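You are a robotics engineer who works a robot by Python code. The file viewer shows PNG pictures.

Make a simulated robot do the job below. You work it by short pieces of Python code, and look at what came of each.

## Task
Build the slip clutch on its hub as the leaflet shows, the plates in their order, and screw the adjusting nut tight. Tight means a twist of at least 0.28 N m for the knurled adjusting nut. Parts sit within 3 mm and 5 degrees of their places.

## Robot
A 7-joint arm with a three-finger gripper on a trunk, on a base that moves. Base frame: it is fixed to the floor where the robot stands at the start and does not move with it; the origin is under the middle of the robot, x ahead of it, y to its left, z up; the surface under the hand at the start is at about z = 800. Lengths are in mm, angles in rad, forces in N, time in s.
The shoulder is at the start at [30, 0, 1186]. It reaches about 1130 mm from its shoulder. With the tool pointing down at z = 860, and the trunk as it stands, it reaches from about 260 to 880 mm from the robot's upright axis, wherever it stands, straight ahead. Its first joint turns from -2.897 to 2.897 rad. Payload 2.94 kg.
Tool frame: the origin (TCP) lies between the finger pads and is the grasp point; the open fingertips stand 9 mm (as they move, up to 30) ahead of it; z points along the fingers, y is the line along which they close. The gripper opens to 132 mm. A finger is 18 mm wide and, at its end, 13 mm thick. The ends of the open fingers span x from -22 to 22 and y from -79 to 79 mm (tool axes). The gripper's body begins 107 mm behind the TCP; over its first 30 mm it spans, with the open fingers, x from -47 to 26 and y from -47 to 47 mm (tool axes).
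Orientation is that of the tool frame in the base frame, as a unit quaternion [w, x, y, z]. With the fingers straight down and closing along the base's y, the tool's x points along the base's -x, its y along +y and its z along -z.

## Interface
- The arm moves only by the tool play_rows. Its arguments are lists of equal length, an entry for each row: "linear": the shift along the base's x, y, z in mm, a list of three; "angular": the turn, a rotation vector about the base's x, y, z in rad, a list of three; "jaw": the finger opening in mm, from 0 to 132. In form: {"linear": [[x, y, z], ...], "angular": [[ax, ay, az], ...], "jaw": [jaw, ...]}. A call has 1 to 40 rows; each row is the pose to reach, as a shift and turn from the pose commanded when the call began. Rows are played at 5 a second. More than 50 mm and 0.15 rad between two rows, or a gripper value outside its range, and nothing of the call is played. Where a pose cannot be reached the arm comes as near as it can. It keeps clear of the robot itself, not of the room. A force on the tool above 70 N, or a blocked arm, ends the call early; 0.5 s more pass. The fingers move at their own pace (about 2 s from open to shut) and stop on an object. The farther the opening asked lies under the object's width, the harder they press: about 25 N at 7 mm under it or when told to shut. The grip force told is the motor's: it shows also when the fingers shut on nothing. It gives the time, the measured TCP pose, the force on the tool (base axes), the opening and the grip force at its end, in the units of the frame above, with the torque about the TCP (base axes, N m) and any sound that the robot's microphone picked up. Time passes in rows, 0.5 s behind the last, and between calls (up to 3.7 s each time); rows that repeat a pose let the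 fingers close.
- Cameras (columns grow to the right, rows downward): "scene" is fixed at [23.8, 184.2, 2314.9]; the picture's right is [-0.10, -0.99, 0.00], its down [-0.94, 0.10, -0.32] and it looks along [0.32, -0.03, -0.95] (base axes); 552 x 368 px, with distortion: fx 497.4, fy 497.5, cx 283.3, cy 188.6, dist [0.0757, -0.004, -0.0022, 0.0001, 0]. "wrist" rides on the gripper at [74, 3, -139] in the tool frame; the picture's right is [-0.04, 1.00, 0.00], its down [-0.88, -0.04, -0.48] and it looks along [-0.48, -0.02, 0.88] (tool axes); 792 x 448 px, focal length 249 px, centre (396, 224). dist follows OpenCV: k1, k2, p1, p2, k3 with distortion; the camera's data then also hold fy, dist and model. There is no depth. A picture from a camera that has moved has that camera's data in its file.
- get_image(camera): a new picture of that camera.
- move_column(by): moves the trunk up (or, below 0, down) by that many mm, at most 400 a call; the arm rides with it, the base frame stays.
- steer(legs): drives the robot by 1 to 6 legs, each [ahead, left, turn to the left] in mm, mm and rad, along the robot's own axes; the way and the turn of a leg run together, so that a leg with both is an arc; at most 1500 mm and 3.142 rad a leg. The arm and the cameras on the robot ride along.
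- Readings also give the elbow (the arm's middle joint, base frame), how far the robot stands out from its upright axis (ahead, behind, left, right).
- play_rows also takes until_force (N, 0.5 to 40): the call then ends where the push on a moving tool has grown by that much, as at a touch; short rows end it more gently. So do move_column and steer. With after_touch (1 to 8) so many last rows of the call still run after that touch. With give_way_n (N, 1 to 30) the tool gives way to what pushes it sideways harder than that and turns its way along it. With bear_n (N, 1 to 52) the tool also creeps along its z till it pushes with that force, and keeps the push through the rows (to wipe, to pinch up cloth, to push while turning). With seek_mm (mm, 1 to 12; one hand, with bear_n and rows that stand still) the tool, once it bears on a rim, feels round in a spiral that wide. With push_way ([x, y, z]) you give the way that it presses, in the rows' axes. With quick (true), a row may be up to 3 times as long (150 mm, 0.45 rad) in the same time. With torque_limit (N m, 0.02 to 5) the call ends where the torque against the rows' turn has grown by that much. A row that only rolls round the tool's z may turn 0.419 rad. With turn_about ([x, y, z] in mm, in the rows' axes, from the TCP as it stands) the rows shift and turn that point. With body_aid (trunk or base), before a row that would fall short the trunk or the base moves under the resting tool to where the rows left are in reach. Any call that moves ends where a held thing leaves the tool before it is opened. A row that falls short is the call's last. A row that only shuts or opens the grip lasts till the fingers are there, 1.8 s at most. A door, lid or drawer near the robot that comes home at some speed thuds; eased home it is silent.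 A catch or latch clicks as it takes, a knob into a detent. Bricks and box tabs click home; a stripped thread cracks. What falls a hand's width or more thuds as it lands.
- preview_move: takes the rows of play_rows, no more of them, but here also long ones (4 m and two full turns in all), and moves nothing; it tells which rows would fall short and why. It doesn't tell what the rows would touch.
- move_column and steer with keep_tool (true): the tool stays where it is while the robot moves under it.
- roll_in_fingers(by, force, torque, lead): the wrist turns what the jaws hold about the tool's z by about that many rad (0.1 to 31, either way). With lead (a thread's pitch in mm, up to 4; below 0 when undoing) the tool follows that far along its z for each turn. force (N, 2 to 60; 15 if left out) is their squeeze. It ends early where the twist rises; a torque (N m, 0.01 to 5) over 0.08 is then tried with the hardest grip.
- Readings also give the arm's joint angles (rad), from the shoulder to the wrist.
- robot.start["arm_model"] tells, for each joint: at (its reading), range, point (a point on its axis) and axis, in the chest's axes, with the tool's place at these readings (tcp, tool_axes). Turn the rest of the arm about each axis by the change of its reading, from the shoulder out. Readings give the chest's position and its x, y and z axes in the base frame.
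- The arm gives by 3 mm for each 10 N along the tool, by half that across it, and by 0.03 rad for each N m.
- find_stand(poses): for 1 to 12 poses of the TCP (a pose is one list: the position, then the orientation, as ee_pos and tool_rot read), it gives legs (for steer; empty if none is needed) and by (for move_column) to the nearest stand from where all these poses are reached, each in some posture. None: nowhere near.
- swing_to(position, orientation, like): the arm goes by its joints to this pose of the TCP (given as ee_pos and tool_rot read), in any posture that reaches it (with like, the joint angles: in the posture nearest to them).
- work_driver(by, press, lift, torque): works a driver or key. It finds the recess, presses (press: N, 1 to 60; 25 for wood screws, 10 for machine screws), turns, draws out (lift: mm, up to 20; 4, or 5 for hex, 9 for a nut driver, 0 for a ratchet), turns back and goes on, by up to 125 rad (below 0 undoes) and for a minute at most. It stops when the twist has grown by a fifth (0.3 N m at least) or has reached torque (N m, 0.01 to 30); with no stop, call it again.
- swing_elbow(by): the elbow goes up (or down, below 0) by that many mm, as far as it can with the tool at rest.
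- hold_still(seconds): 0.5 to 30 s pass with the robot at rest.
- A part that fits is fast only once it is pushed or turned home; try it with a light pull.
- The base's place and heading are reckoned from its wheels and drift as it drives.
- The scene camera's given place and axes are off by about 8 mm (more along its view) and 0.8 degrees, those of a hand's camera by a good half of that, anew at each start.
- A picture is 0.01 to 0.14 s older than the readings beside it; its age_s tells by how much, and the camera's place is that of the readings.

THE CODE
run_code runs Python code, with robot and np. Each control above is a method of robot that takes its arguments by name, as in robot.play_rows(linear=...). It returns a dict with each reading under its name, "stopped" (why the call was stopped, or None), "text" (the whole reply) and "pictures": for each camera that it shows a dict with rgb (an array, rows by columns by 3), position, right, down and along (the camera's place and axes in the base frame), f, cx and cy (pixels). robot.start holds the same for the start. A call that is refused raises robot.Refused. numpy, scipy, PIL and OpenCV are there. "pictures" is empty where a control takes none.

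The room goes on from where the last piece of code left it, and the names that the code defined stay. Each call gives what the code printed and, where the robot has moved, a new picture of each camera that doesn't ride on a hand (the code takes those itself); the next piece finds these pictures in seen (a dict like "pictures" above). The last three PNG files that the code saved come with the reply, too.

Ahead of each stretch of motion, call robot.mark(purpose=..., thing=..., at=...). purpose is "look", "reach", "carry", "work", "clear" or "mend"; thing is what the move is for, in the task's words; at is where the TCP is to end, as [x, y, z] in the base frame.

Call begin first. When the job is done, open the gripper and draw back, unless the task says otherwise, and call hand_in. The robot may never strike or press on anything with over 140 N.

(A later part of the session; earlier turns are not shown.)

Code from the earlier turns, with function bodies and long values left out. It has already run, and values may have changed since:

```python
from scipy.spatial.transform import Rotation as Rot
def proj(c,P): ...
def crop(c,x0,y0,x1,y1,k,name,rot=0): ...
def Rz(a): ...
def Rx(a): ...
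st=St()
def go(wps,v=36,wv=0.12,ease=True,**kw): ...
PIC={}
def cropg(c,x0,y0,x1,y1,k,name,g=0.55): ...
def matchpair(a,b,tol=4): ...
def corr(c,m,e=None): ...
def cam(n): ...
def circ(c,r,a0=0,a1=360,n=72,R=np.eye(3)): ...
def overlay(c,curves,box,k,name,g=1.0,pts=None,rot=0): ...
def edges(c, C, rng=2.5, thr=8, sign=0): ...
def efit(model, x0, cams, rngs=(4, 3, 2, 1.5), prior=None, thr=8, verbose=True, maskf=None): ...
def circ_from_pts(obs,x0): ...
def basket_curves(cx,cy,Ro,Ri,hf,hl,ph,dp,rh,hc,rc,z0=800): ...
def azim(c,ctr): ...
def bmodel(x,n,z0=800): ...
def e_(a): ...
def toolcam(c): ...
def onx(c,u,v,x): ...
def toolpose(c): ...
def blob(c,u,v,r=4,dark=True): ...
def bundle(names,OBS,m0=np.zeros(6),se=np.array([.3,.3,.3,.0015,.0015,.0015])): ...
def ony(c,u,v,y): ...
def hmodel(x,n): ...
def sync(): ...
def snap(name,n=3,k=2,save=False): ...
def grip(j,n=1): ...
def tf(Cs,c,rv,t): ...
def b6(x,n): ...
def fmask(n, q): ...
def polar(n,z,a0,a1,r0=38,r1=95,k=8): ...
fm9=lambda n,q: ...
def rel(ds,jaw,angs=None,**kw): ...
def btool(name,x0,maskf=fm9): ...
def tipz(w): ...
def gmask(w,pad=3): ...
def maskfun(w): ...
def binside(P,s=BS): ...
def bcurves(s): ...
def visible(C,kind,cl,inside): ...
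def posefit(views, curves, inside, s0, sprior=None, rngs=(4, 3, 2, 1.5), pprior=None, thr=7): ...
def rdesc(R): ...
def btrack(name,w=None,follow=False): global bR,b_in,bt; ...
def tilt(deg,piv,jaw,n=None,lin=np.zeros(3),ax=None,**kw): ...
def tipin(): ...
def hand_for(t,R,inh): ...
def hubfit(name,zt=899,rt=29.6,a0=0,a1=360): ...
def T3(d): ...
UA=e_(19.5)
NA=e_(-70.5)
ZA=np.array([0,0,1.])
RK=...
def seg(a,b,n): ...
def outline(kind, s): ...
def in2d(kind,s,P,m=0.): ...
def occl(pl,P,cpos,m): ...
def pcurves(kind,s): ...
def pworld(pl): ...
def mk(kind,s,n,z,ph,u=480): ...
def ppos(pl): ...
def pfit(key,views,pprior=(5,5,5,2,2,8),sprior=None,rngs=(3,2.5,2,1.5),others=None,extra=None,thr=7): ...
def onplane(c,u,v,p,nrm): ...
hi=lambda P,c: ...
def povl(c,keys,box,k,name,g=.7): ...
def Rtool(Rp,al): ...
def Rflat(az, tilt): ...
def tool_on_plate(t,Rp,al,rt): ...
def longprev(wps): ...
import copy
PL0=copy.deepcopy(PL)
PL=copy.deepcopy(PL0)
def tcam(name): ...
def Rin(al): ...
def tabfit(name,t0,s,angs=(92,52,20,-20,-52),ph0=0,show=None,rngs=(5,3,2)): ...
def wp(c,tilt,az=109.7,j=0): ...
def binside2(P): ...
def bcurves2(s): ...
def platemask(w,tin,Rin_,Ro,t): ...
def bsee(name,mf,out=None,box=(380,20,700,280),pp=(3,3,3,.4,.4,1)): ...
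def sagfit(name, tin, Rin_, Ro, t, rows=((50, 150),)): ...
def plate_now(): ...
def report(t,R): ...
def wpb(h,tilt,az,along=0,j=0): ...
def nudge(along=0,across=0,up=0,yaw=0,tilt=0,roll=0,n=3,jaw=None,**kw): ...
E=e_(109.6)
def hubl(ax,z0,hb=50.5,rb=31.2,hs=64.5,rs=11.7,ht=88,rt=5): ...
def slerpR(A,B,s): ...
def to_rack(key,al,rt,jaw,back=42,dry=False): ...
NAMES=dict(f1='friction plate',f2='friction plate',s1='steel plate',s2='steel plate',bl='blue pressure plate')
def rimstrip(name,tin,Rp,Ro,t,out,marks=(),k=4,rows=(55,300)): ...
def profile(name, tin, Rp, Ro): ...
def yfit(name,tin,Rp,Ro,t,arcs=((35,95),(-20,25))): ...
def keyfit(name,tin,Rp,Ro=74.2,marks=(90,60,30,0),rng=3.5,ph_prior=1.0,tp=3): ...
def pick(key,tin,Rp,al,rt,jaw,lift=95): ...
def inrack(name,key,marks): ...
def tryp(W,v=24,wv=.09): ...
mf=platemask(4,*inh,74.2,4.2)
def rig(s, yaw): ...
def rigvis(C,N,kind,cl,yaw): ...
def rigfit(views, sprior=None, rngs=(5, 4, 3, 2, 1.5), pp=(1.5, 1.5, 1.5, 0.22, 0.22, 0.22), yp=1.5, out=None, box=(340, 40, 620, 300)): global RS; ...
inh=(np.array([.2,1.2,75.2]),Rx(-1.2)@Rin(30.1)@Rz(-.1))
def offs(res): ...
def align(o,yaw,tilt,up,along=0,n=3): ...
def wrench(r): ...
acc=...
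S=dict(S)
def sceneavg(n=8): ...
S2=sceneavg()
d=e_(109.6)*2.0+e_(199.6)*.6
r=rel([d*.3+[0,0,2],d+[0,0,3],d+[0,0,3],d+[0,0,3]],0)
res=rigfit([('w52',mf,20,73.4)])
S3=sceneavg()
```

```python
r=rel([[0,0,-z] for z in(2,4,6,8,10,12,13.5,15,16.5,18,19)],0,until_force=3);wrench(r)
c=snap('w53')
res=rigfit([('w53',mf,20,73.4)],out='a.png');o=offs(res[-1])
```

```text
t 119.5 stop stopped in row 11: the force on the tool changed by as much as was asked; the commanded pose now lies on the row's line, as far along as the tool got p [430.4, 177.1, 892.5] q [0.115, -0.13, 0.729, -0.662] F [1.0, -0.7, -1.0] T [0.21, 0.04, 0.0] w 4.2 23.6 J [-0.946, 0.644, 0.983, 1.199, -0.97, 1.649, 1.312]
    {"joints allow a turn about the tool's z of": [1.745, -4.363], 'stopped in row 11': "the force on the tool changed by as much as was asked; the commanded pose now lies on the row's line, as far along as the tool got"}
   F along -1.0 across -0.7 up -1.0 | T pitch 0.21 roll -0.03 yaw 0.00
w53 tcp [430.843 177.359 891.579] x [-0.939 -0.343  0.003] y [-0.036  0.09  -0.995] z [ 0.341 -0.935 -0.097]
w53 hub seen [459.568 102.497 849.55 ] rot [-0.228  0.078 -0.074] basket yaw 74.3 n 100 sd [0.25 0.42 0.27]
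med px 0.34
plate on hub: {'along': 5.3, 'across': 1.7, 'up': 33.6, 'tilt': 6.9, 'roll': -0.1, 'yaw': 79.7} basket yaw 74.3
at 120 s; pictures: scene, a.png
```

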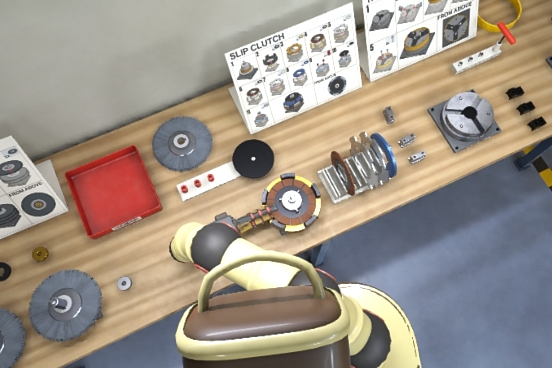

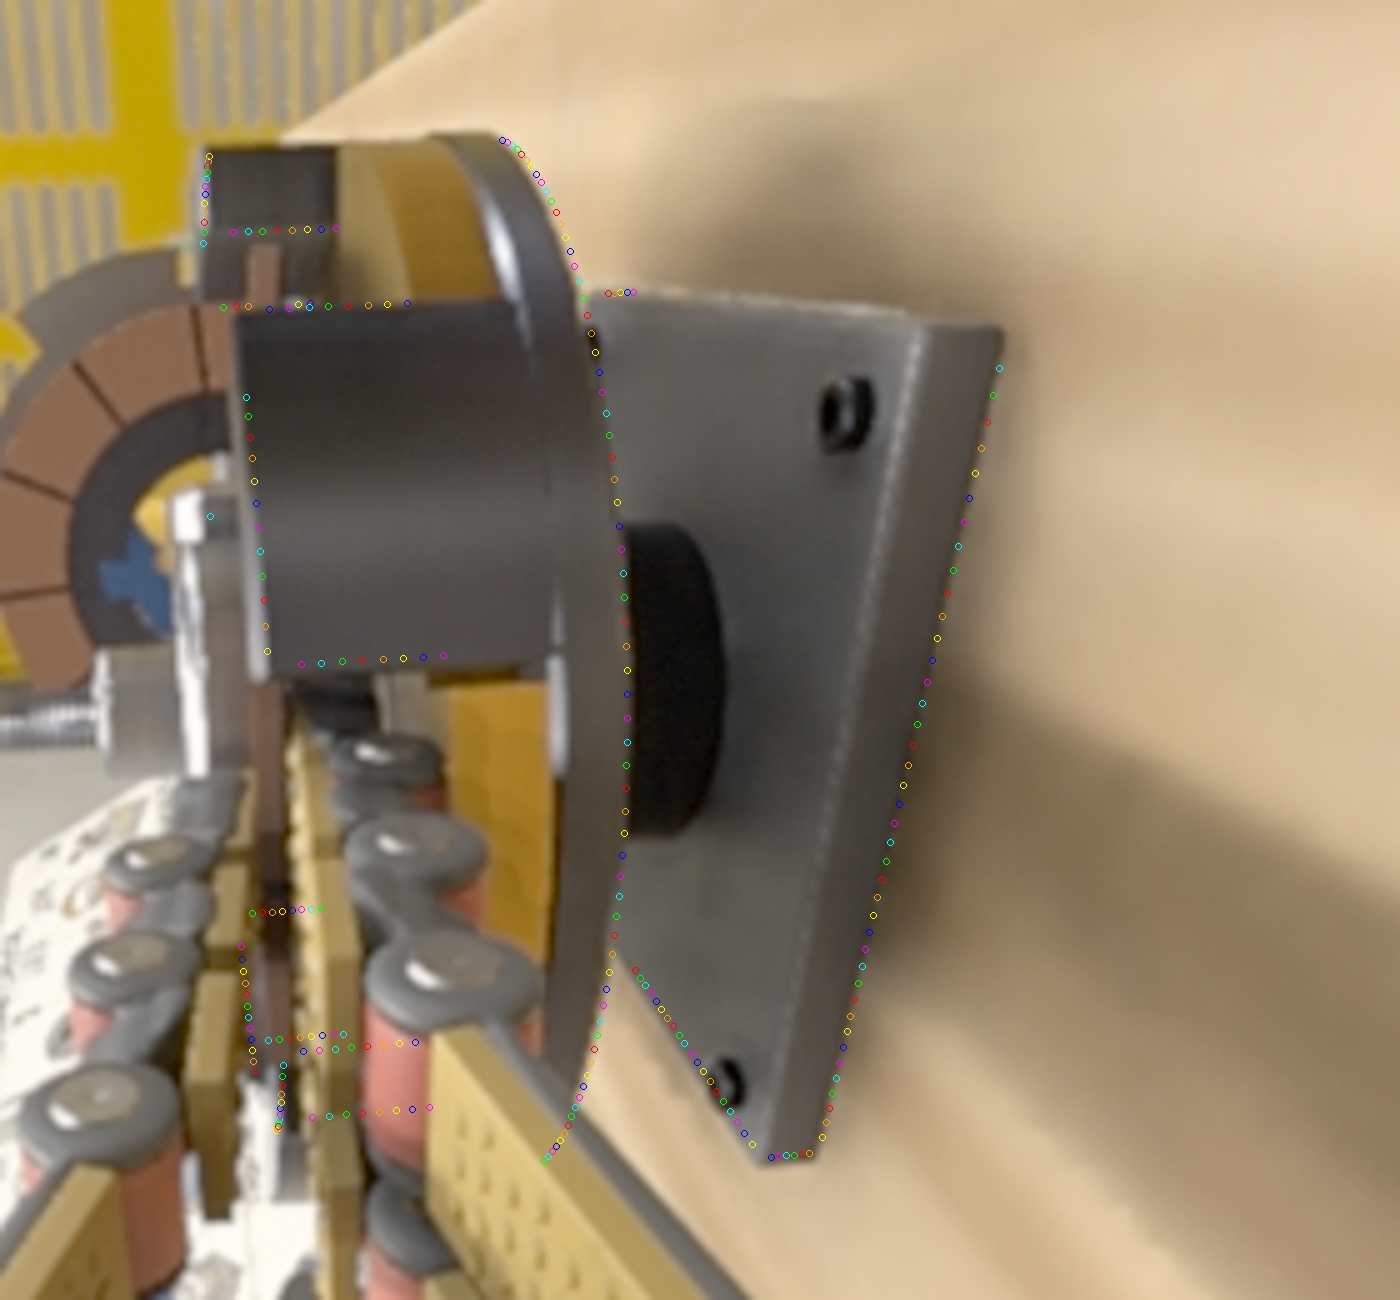

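```python
def release(key,j,prof,up=2.8):
    robot.mark(purpose='clear',thing=NAMES[key],at=(st.p+e_(109.6)*prof[-1][0]).tolist())
    rel([[0,0,up*.2],[0,0,up*.6],[0,0,up],[0,0,up]]+[E*s+[0,0,up-z] for s,z in prof],j)
    print(st.r['text'].split('\n')[-1])
release('f1',10,((2,0),(6,0),(11,0),(16,1),(20,2.5),(24,3.5),(28,4),(33,4),(41,3),(52,0),(60,-3)))
c=snap('w54');cropg(PIC['w54'],330,50,520,260,7,'a.png',.6)
S3=sceneavg(4);crop(S3,255,165,330,240,12,'b.png')
```

```text
t 123.4 stop None p [410.2, 233.7, 899.4] q [0.114, -0.13, 0.729, -0.662] F [-0.3, -0.2, -0.5] T [0.03, 0.0, 0.04] w 10.1 0.0 J [-1.033, 0.696, 0.927, 1.133, -0.892, 1.714, 1.271]
    {"joints allow a turn about the tool's z of": [1.745, -4.363]}
chest axes: [[1.0, -0.0001, -0.0032], [0.0001, 1.0, -0.0049], [0.0032, 0.0049, 1.0]]
w54 tcp [410.335 234.061 898.446] x [-0.94  -0.341  0.005] y [-0.038  0.09  -0.995] z [ 0.339 -0.936 -0.098]
at 123 s; pictures: scene, a.png, b.png
```

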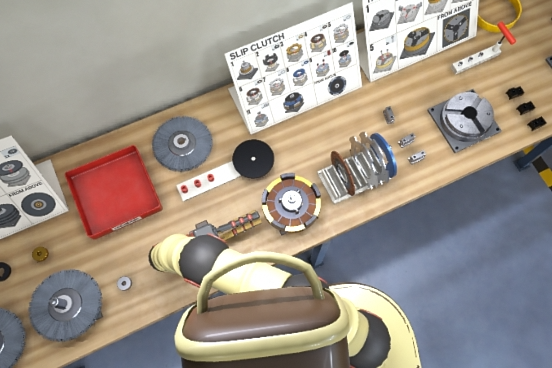

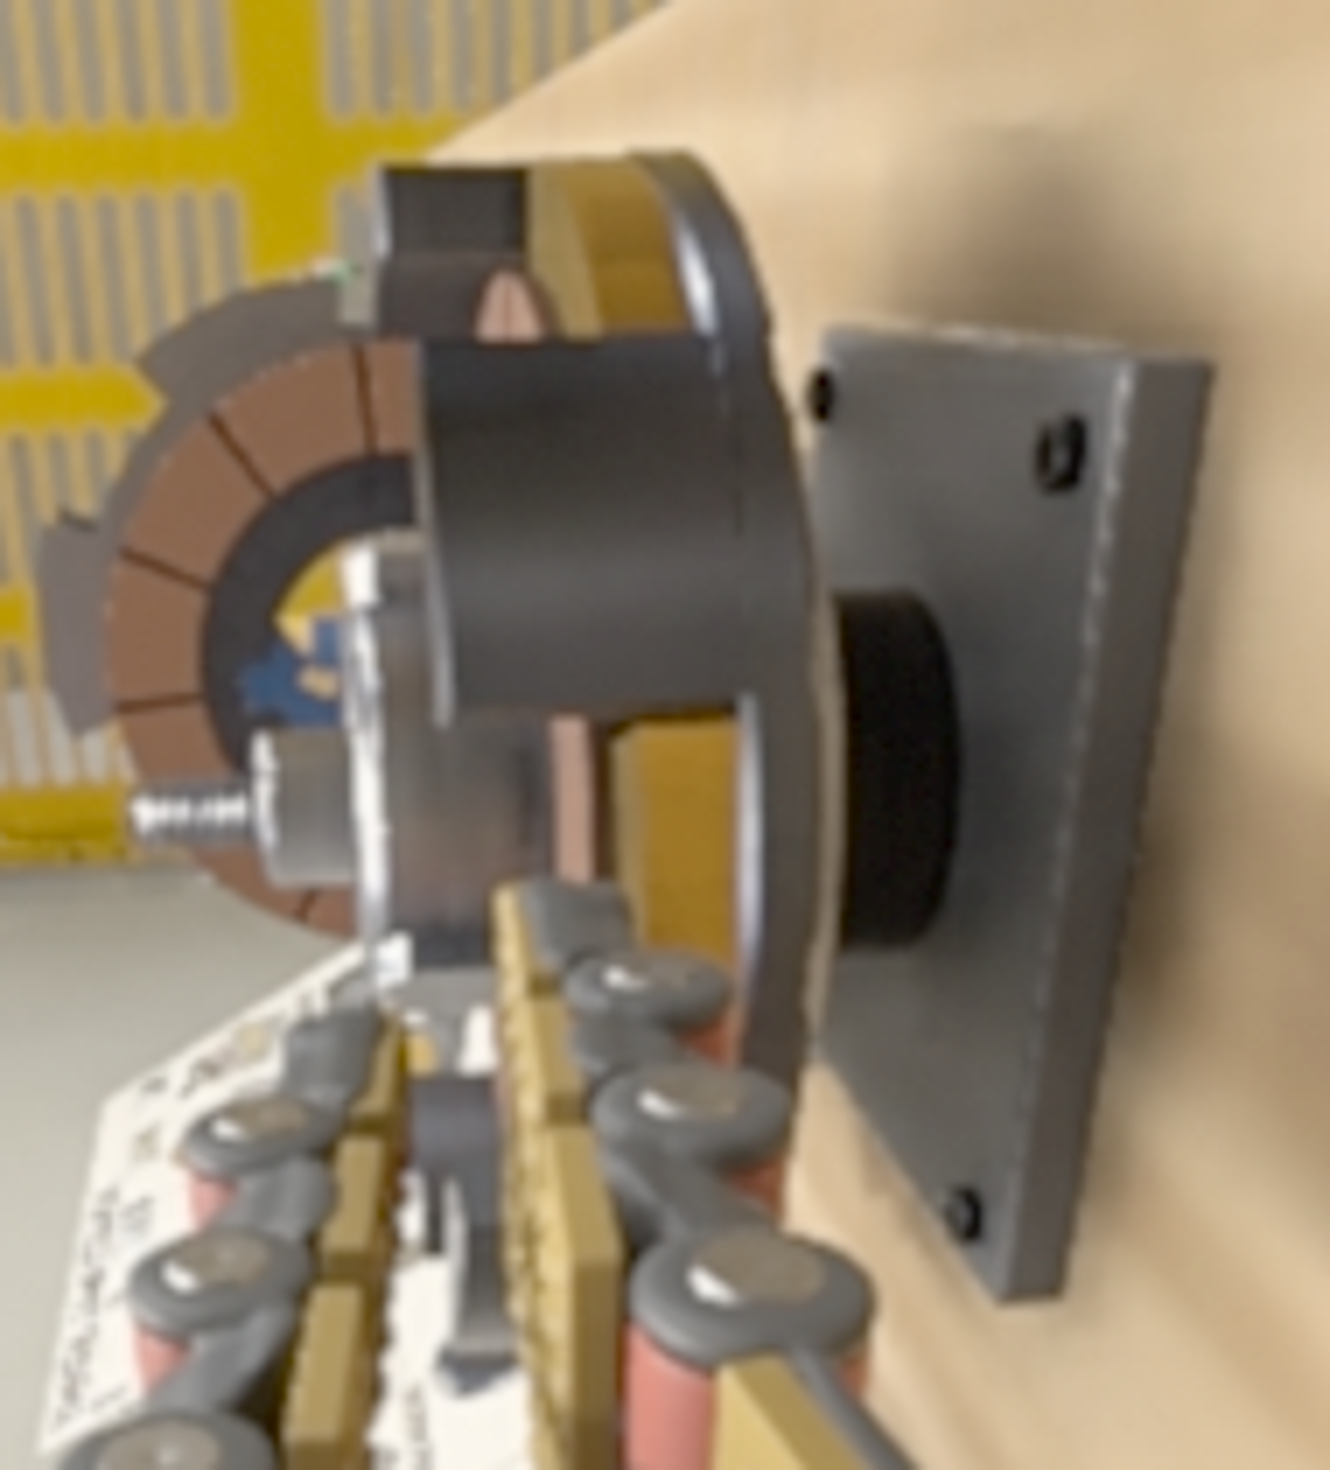

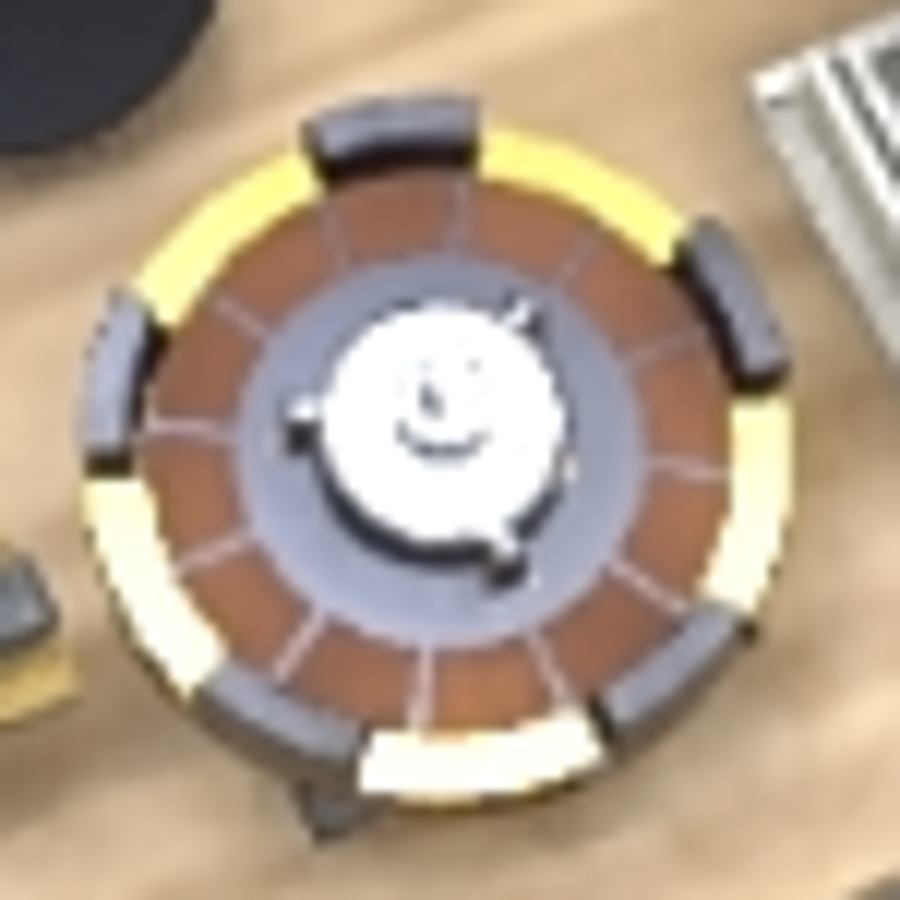

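```python
for k in('s1','s2'):
    PL[k]=copy.deepcopy(PL0[k]);PL[k]['s']=np.array([88.7,74.6,20.1,53.6,4.2]);PL[k]['R']=RK@Rz(.2);PL[k]['t']=UA*480.4+NA*(PL0[k]['t']@NA)+ZA*893.8
del PL['br'],PL['f1']
to_rack('s1',0,92,14,back=42)
c=snap('w55')
def tabmeasure(name,tin,Rp,s,out=None,arcs=((56,88),(-16,16)),angs=(92,52,20,-20,-52)):
    tin,Rp=yfit(name,tin,Rp,s[0],s[4],arcs=arcs)
    c=tcam(name)
    def model(x,n):
        R=Rp@Rz(x[2]);t=tin+[x[0],0,x[1]]
        return [(s[0]*e_(a-20+s[2] if (a+20)%72>36 else a+20-s[2])+np.linspace(-.2,.2,5)[:,None]*[0,0,s[4]])@R.T+t for a in angs]
    x=efit(model,[0,0,0],{name:c},rngs=(3,2.5,2),prior=[2,2,.7],thr=4)
    for a,C in zip(angs,model(x,0)):
        q,nn,ok=edges(c,C,2,4);print(a,ok.sum(),np.round(((proj(c,C)-q)*nn).sum(1)[ok].mean(),2) if ok.any() else None,end='; ')
    print()
    if out: overlay(c,[np.array([C[0]*4-C[-1]*3,C[-1]*4-C[0]*3]) for C in model(x,0)],(370,55,420,290),6,out,.8)
    return tin+[x[0],0,x[1]],Rp@Rz(x[2])
tin,Rp=inrack('w55','s1',0);print(tin)
tin,Rp=tabmeasure('w55',tin,Rp,PL['s1']['s'],'a.png');print(tin,np.degrees(Rot.from_matrix(Rp@Rin(0).T).as_rotvec()))
```

```text
every row is in reach
t 127.7 stop None p [554.6, -131.6, 1026.7] q [0.002, -0.168, 0.986, 0.0] F [0.4, 0.0, 0.1] T [0.02, -0.01, 0.01] w 14.3 0.0 J [0.246, 0.073, 0.656, 1.562, 0.003, 0.843, -0.586]
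    {"joints allow a turn about the tool's z of": [3.491, -2.269]}
w55 tcp [ 552.862 -129.172 1025.789] x [-0.943 -0.332 -0.002] y [-0.332  0.943 -0.003] z [ 0.003 -0.002 -1.   ]
[ -2.052   0.168 131.994]
fit [ 0.957  0.041 -0.168  5.601] n 52 med 0.1 sd [0.389 0.241 0.179 0.135]
fit [ 1.131  1.174 -0.093] n 27 med 0.05 sd [0.092 0.256 0.09 ]
92 5 0.0; 52 4 -0.03; 20 5 0.06; -20 5 -0.06; -52 5 0.04; 
[ -0.921   1.125 133.168] [-0.141  0.031 -0.267]
at 128 s; pictures: scene, a.png
```

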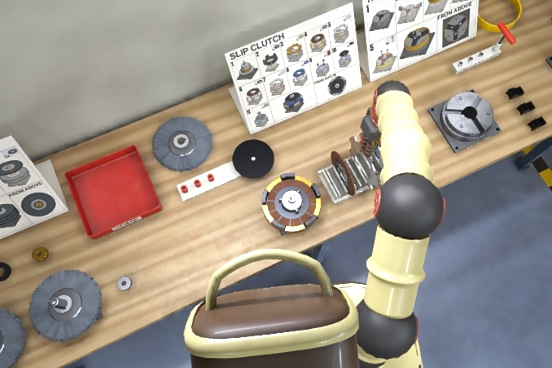

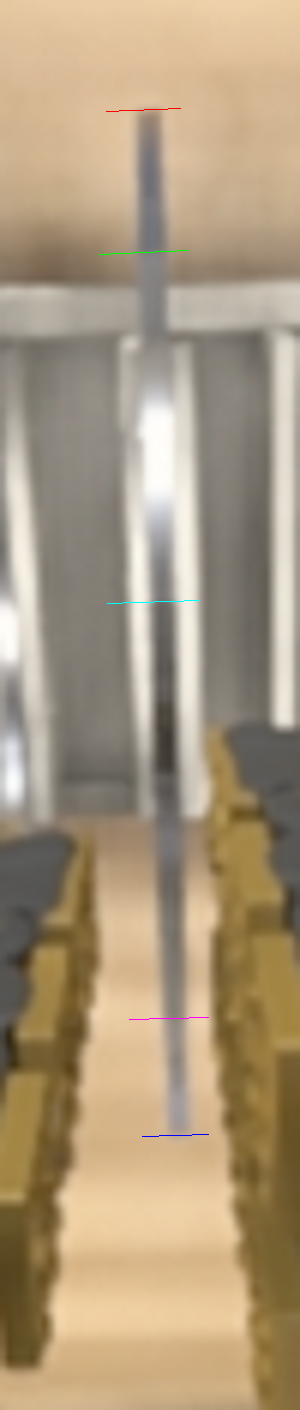

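```python
def pick(key,tin,Rp,al,rt,jaw):
    cen=st.p+st.R@tin;Rw=st.R@Rp
    pg,Rg=tool_on_plate(cen,Rw,al,rt)
    r=go([(pg-Rg[:,2]*22,Rg,jaw),(pg,Rg,jaw)],v=16)
    assert np.linalg.norm(r['contact_force'])<3
    grip(0);sync()
    ti,Ri=st.R.T@(cen-st.p),st.R.T@Rw;print('in tool',ti)
    robot.mark(purpose='carry',thing=NAMES[key],at=[427,190,895])
    r=rel([[0,0,z] for z in [2,5]+list(np.arange(9,50,5))],0,until_force=9 if key!='bl' else 13)
    return ti*[1,0,1]
tin[1]=.6
ti=pick('s1',tin,Rin(0)@Rz(-.05),0,92,14)
c=snap('w56')
tin,Rp=tabmeasure('w56',ti,Rin(0),PL['s1']['s'],'a.png',arcs=((56,88),(24,48)));print(tin,np.degrees(Rot.from_matrix(Rp@Rin(0).T).as_rotvec()))
```

```text
t 129.1 stop None p [555.5, -128.1, 986.2] q [0.001, -0.168, 0.986, 0.0] F [-0.5, -0.6, 0.3] T [0.02, 0.01, 0.0] w 14.3 0.1 J [0.243, 0.117, 0.693, 1.559, 0.003, 0.766, -0.583]
    {"joints allow a turn about the tool's z of": [3.491, -2.443]}
t 130.1 stop None p [555.6, -127.9, 986.5] q [0.001, -0.168, 0.986, 0.0] F [0.3, 0.6, 0.1] T [-0.01, 0.0, 0.01] w 4.1 23.4 J [0.241, 0.117, 0.693, 1.559, 0.002, 0.768, -0.581]
    {'mean force': [-0.08, -0.09, 0.14], "joints allow a turn about the tool's z of": [3.491, -2.443]}
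in tool [ 1.838 -0.517 91.889]
t 132.8 stop None p [555.1, -128.3, 1035.1] q [0.001, -0.168, 0.986, 0.0] F [-0.7, -0.3, -4.8] T [0.0, -0.03, -0.03] w 4.1 23.7 J [0.243, 0.068, 0.644, 1.562, 0.003, 0.86, -0.581]
    {"joints allow a turn about the tool's z of": [3.491, -2.443]}
w56 tcp [ 555.273 -128.459 1034.389] x [-0.944 -0.33  -0.001] y [-0.33   0.944  0.001] z [ 0.001  0.001 -1.   ]
fit [ 0.39  -0.128 -0.212  3.93 ] n 68 med 0.16 sd [0.793 0.343 0.418 0.079]
fit [-1.274  0.077 -0.318] n 22 med 0.06 sd [0.08  0.196 0.106]
92 5 0.04; 52 5 -0.08; 20 3 1.58; -20 1 0.07; -52 5 -0.03; 
[ 0.565  0.39  91.966] [-0.128  0.318 -0.212]
at 133 s; pictures: scene, a.png
```

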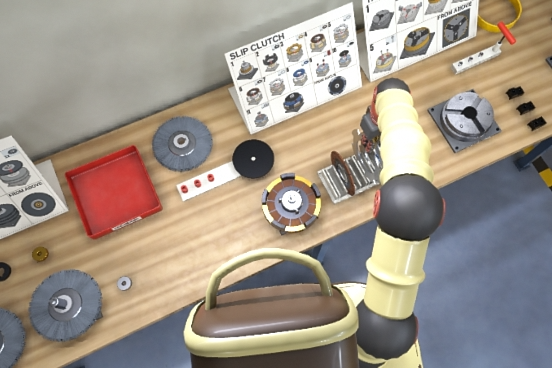

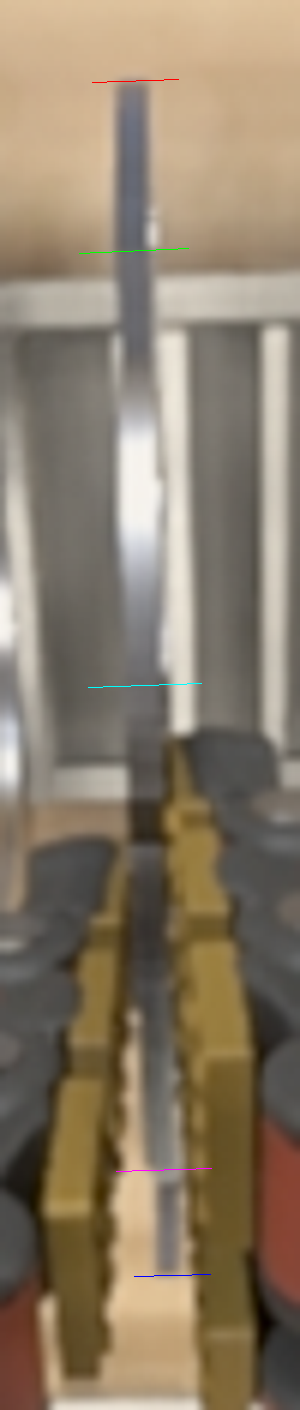

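```python
S=sceneavg(4);crop(S,180,100,480,300,4,'s.png')
snap('w57',save=True)
inh=(tin+[0,1.0,0],Rx(-1.0)@Rp)
print(inh)
c0,R0=plate_now();print(c0,R0)
W=[wp([553,-124,1010],90,109.7),wp([541,-90,1050],88),wp([522,-38,1072],65),wp([495,30,1052],42),wp([472,80,1012],22),wp([460,99,985],10),wp([457,104,960],7.5),wp([457,104,920],7.5)]
for w in W: print(w[0],w[1][:,2])
print(tryp(W,22,.085))
```

```text
w57 tcp [ 555.273 -128.459 1034.389] x [-0.944 -0.33  -0.001] y [-0.33   0.944  0.001] z [ 0.001  0.001 -1.   ]
(array([ 0.565,  1.39 , 91.966]), array([[-0.006,  1.   , -0.004],
       [-0.02 , -0.004, -1.   ],
       [-1.   , -0.005,  0.02 ]]))
[ 554.366 -127.237  942.423] [[ 0.011 -0.943  0.334]
 [-0.018 -0.334 -0.942]
 [ 1.     0.004 -0.02 ]]
[ 552.761 -123.64  1101.977] [ 0.013 -0.016 -1.   ]
[ 539.684  -86.616 1141.906] [ 0.025 -0.049 -0.998]
[ 508.735   -1.058 1155.182] [ 0.155 -0.412 -0.898]
[ 471.878   94.621 1113.233] [ 0.26  -0.71  -0.654]
[ 443.241  160.451 1046.066] [ 0.32  -0.878 -0.356]
[ 429.492  184.365 1000.559] [ 0.338 -0.928 -0.154]
[426.293 189.923 971.59 ] [ 0.34  -0.934 -0.111]
[426.293 189.923 931.59 ] [ 0.34  -0.934 -0.111]
(28, 'every row is in reach')
at 133 s; pictures: scene, s.png, w57.png
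```

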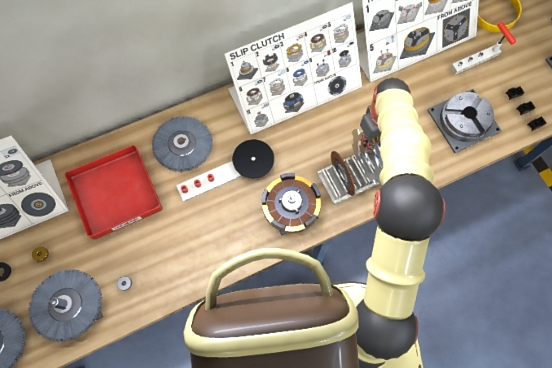

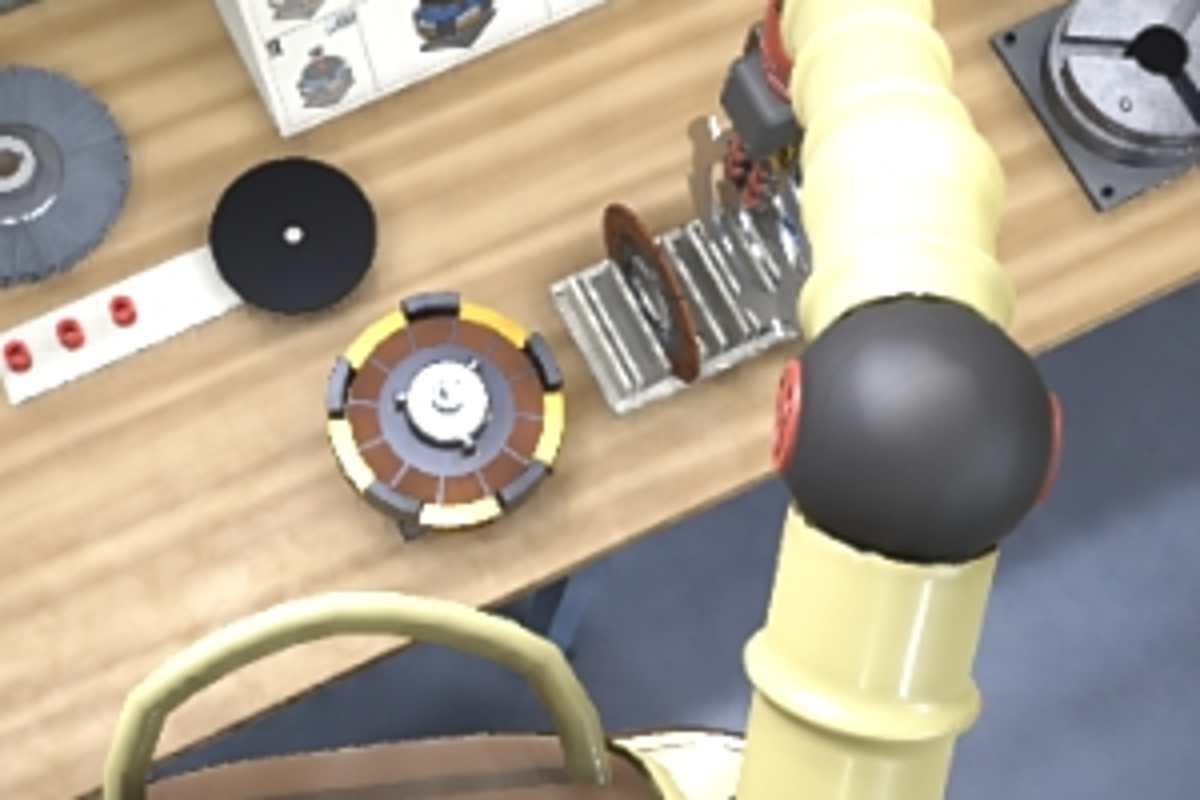

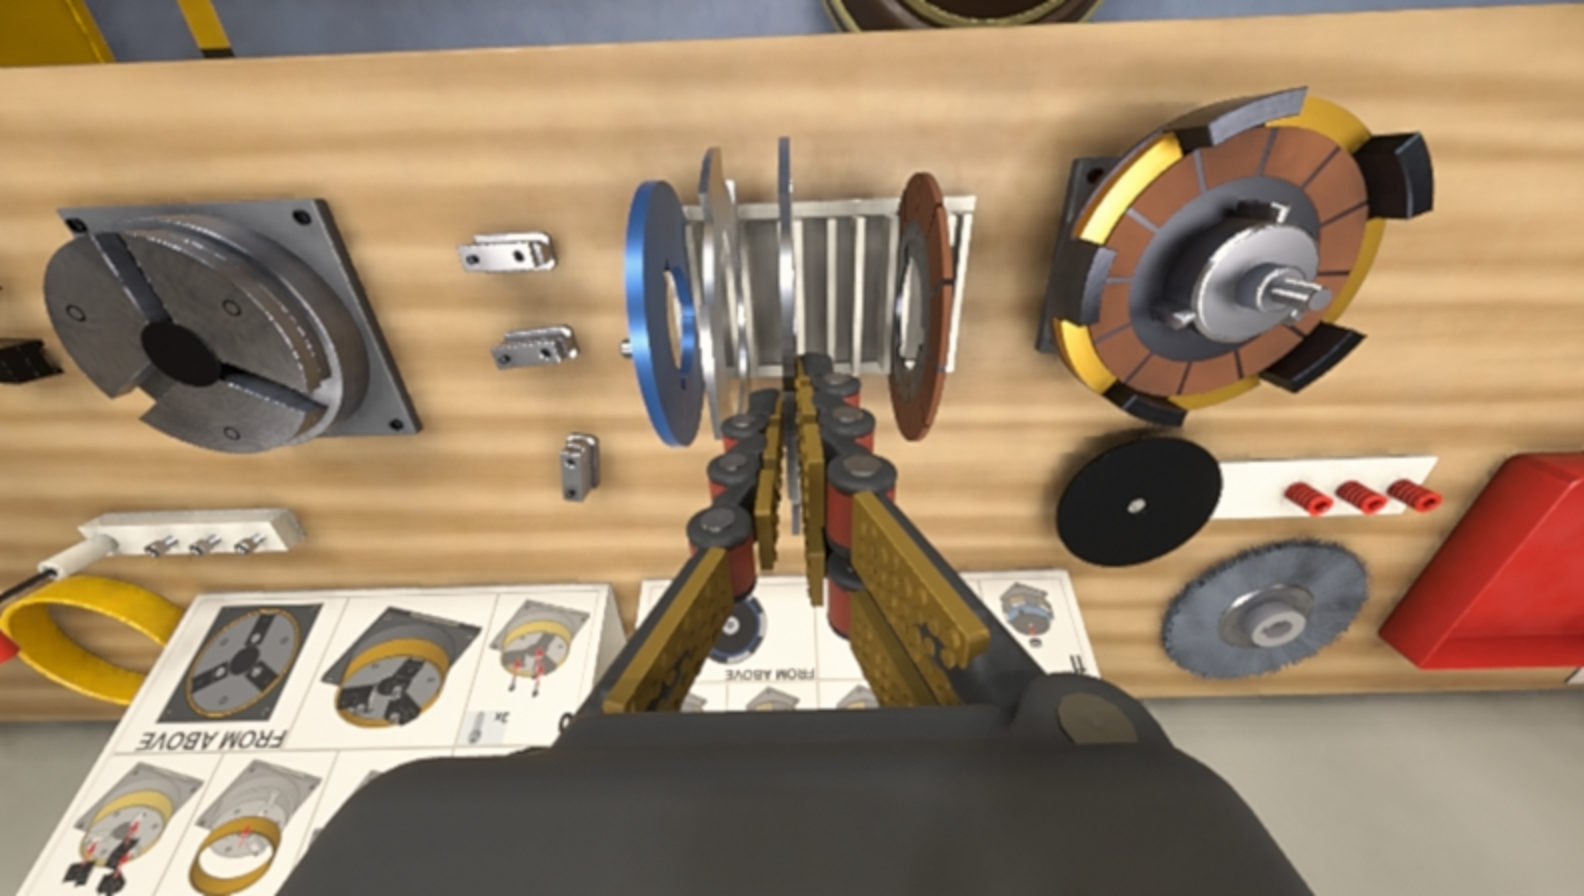

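```python
robot.mark(purpose='carry',thing='steel plate',at=[427,190,897])
W=[wp([553,-124,1010],90,109.7),wp([541,-90,1056],88),wp([522,-38,1072],65),wp([495,30,1052],42),wp([472,80,1012],22),wp([460,99,985],10),wp([457,104,960],7.5),wp([456.5,105.5,917],7.5)]
r=go(W,v=22,wv=.085);wrench(r)
snap('w58',save=True)
```

```text
t 139.0 stop None p [425.0, 192.5, 927.9] q [0.117, -0.129, 0.737, -0.653] F [0.0, 0.3, -3.4] T [0.31, 0.09, -0.04] w 4.1 22.9 J [-0.97, 0.586, 0.89, 1.314, -0.946, 1.655, 1.293]
    {"joints allow a turn about the tool's z of": [1.745, -4.363]}
   F along 0.3 across -0.1 up -3.4 | T pitch 0.32 roll -0.02 yaw -0.04
w58 tcp [425.365 193.279 929.537] x [-0.94  -0.342 -0.003] y [-0.038  0.114 -0.993] z [ 0.34  -0.933 -0.12 ]
at 139 s; pictures: scene, w58.png
```

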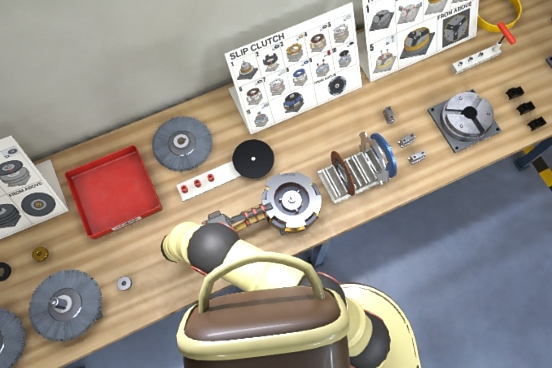

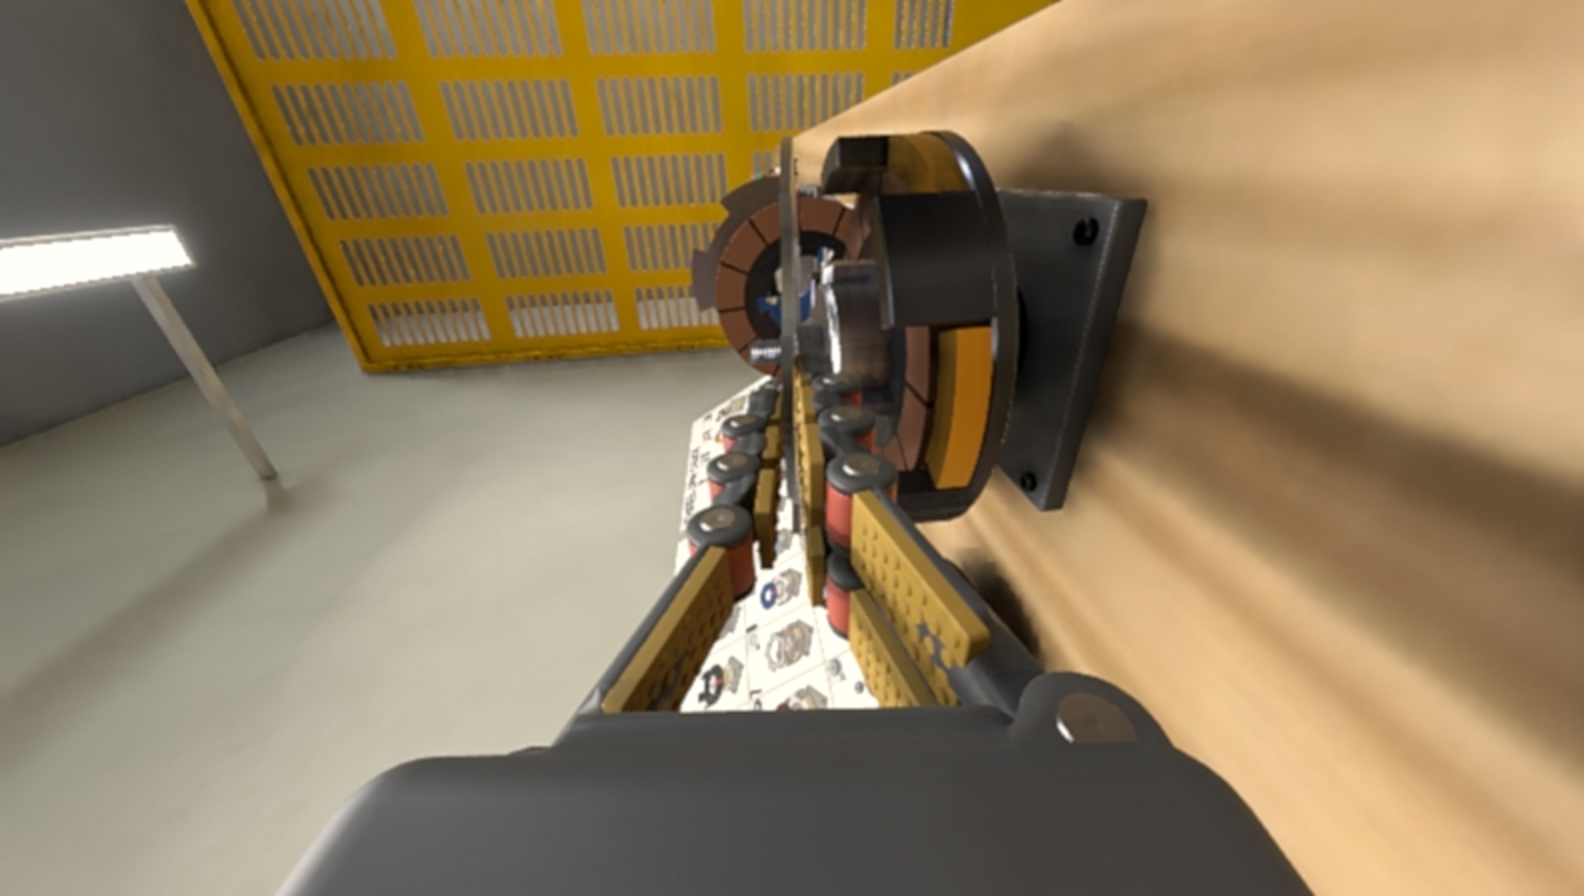

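```python
s=PL['s1']['s']
ti,Ri=tabmeasure('w58',inh[0],inh[1],s,'t.png')
print(ti,Ri)
inh=(ti,Ri)
res=rigfit([('w58',platemask(4.1,ti,Ri,88.7,4.2),24.2,73.5)],out='r.png')
o=offs(res[-1]);print(plate_now()[0])
S=sceneavg();crop(S,252,168,332,238,14,'s.png')
```

```text
fit [ 0.672 -0.849  0.058  3.883] n 72 med 0.22 sd [0.429 0.276 0.196 0.099]
fit [0.12  0.585 0.219] n 27 med 0.17 sd [0.094 0.256 0.105]
92 5 -0.09; 52 5 -0.13; 20 4 0.21; -20 5 -0.34; -52 5 0.14; 
[ 0.685  2.062 92.551] [[-0.002  1.    -0.003]
 [-0.035 -0.003 -0.999]
 [-0.999 -0.002  0.035]]
w58 hub seen [457.52  105.408 853.163] rot [-0.025  0.103 -0.051] basket yaw 73.3 n 141 sd [0.16 0.24 0.2 ]
med px 0.15
plate on hub: {'along': 1.9, 'across': 0.9, 'up': 63.2, 'tilt': 8.8, 'roll': 0.1, 'yaw': 110.0} basket yaw 73.3
[456.112 106.951 916.405]
at 139 s; pictures: t.png, r.png, s.png
```

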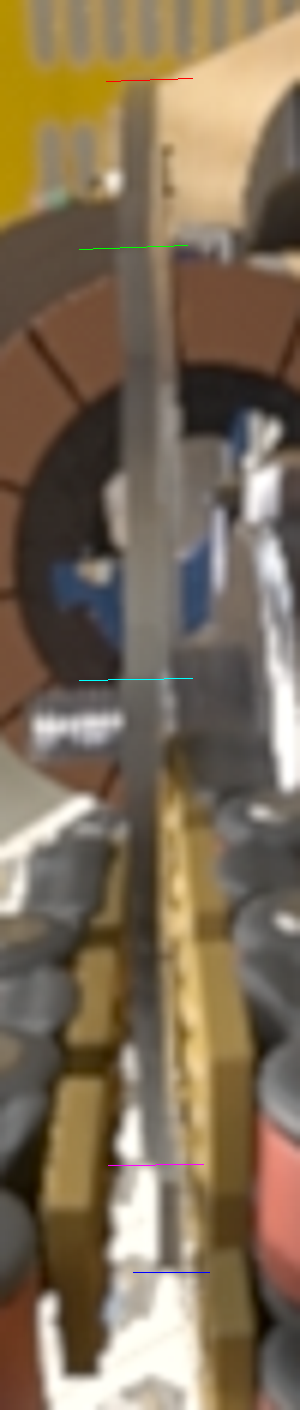

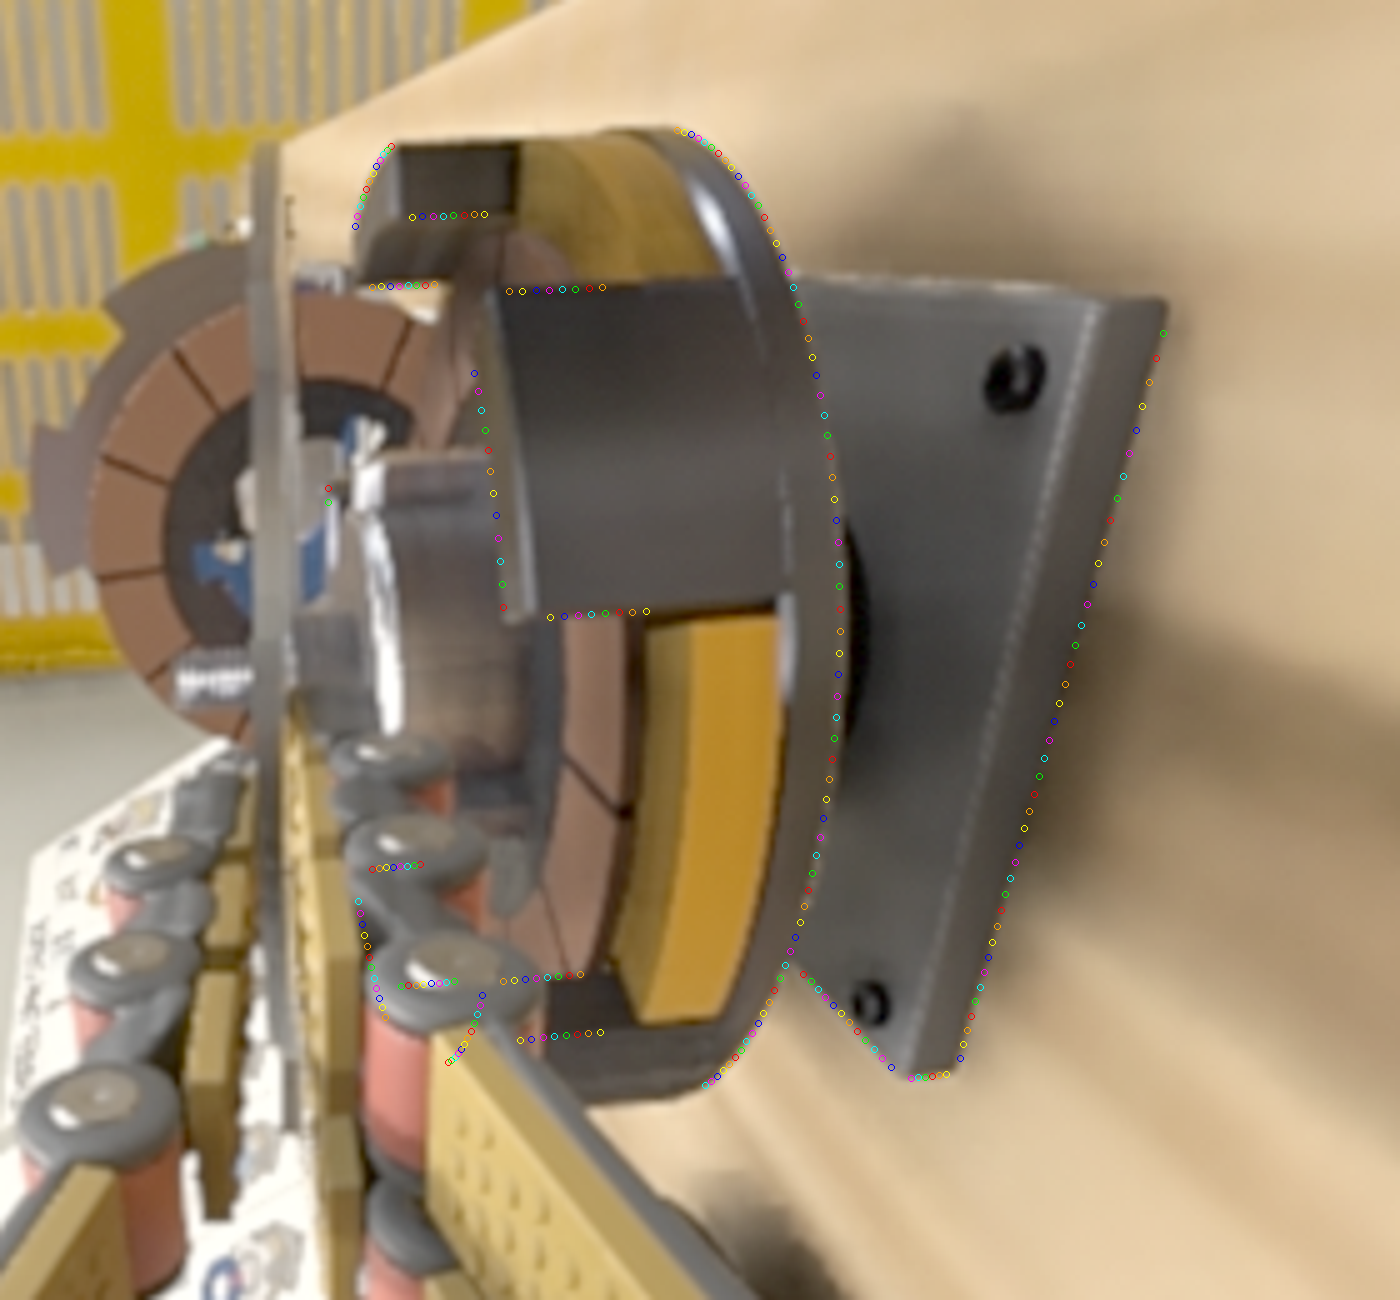

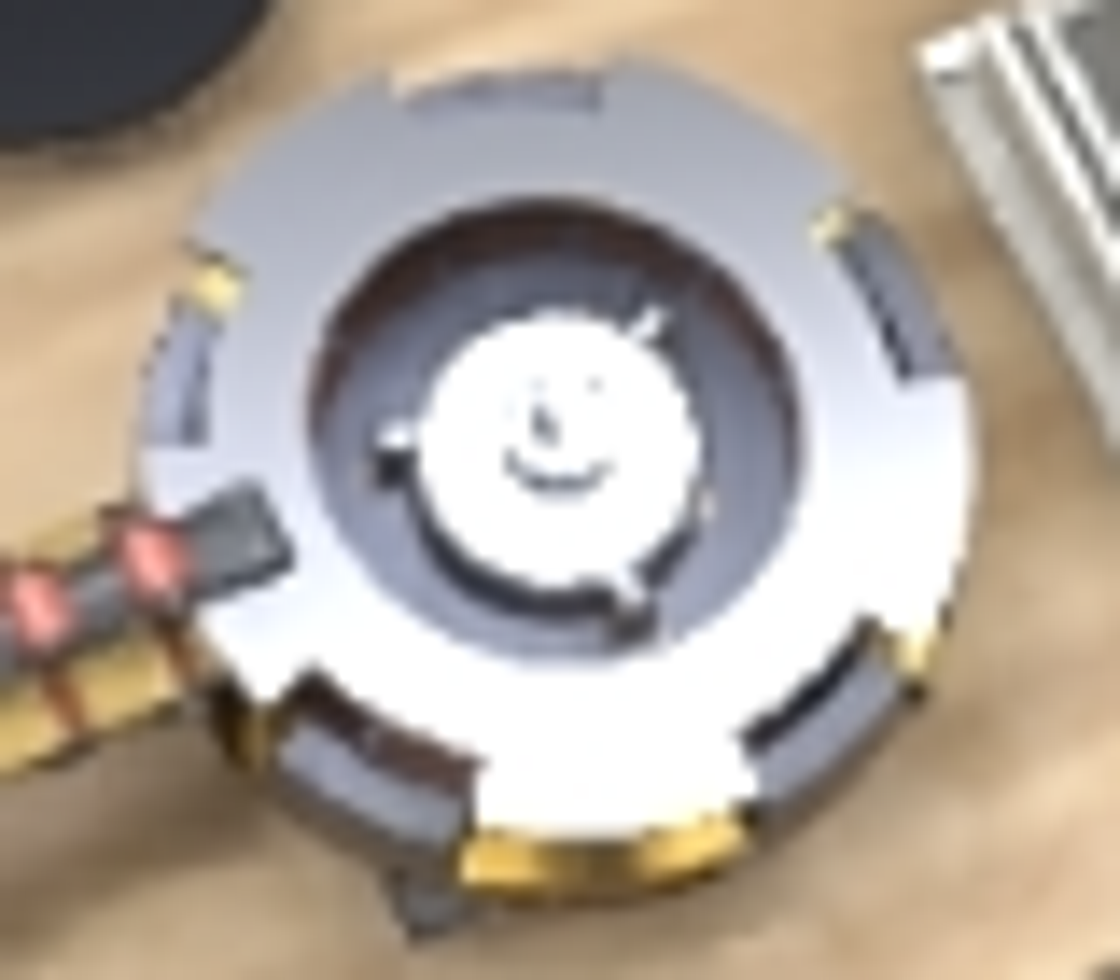

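```python
def lower(zs,yaw=0,tilt=0,along=0,across=0,k=4,uf=3):
    pc,_=plate_now();n=len(zs);f=np.minimum(1,(np.arange(n)+1)/k)
    d=e_(109.6)*along+e_(199.6)*across;a=np.radians(ZA*yaw+e_(19.6)*tilt)
    r=rel([d*s-ZA*z for s,z in zip(f,zs)],st.jaw,[a*s for s in f],turn_about=(pc-st.p).tolist(),until_force=uf);wrench(r);return r
robot.mark(purpose='carry',thing='steel plate',at=(st.p-[0,0,30]).round().tolist())
zs=np.r_[2,5,8,np.arange(10,33.1,1.5)]
r=lower(zs,yaw=-.5,tilt=-.5)
snap('w59',save=True);print(plate_now()[0])
S=sceneavg();crop(S,252,168,332,238,14,'s.png')
```

```text
t 143.1 stop None p [426.4, 192.3, 896.2] q [0.116, -0.124, 0.73, -0.663] F [0.1, 0.3, -2.2] T [-0.03, 0.05, 0.03] w 4.1 23.3 J [-0.967, 0.682, 0.888, 1.25, -0.946, 1.663, 1.321]
    {"joints allow a turn about the tool's z of": [1.745, -4.363]}
   F along 0.2 across -0.2 up -2.2 | T pitch -0.01 roll 0.06 yaw 0.03
w59 tcp [426.678 191.395 896.181] x [-0.943 -0.334 -0.004] y [-0.027  0.088 -0.996] z [ 0.333 -0.938 -0.092]
[456.81  104.5   885.605]
at 143 s; pictures: scene, w59.png, s.png
```

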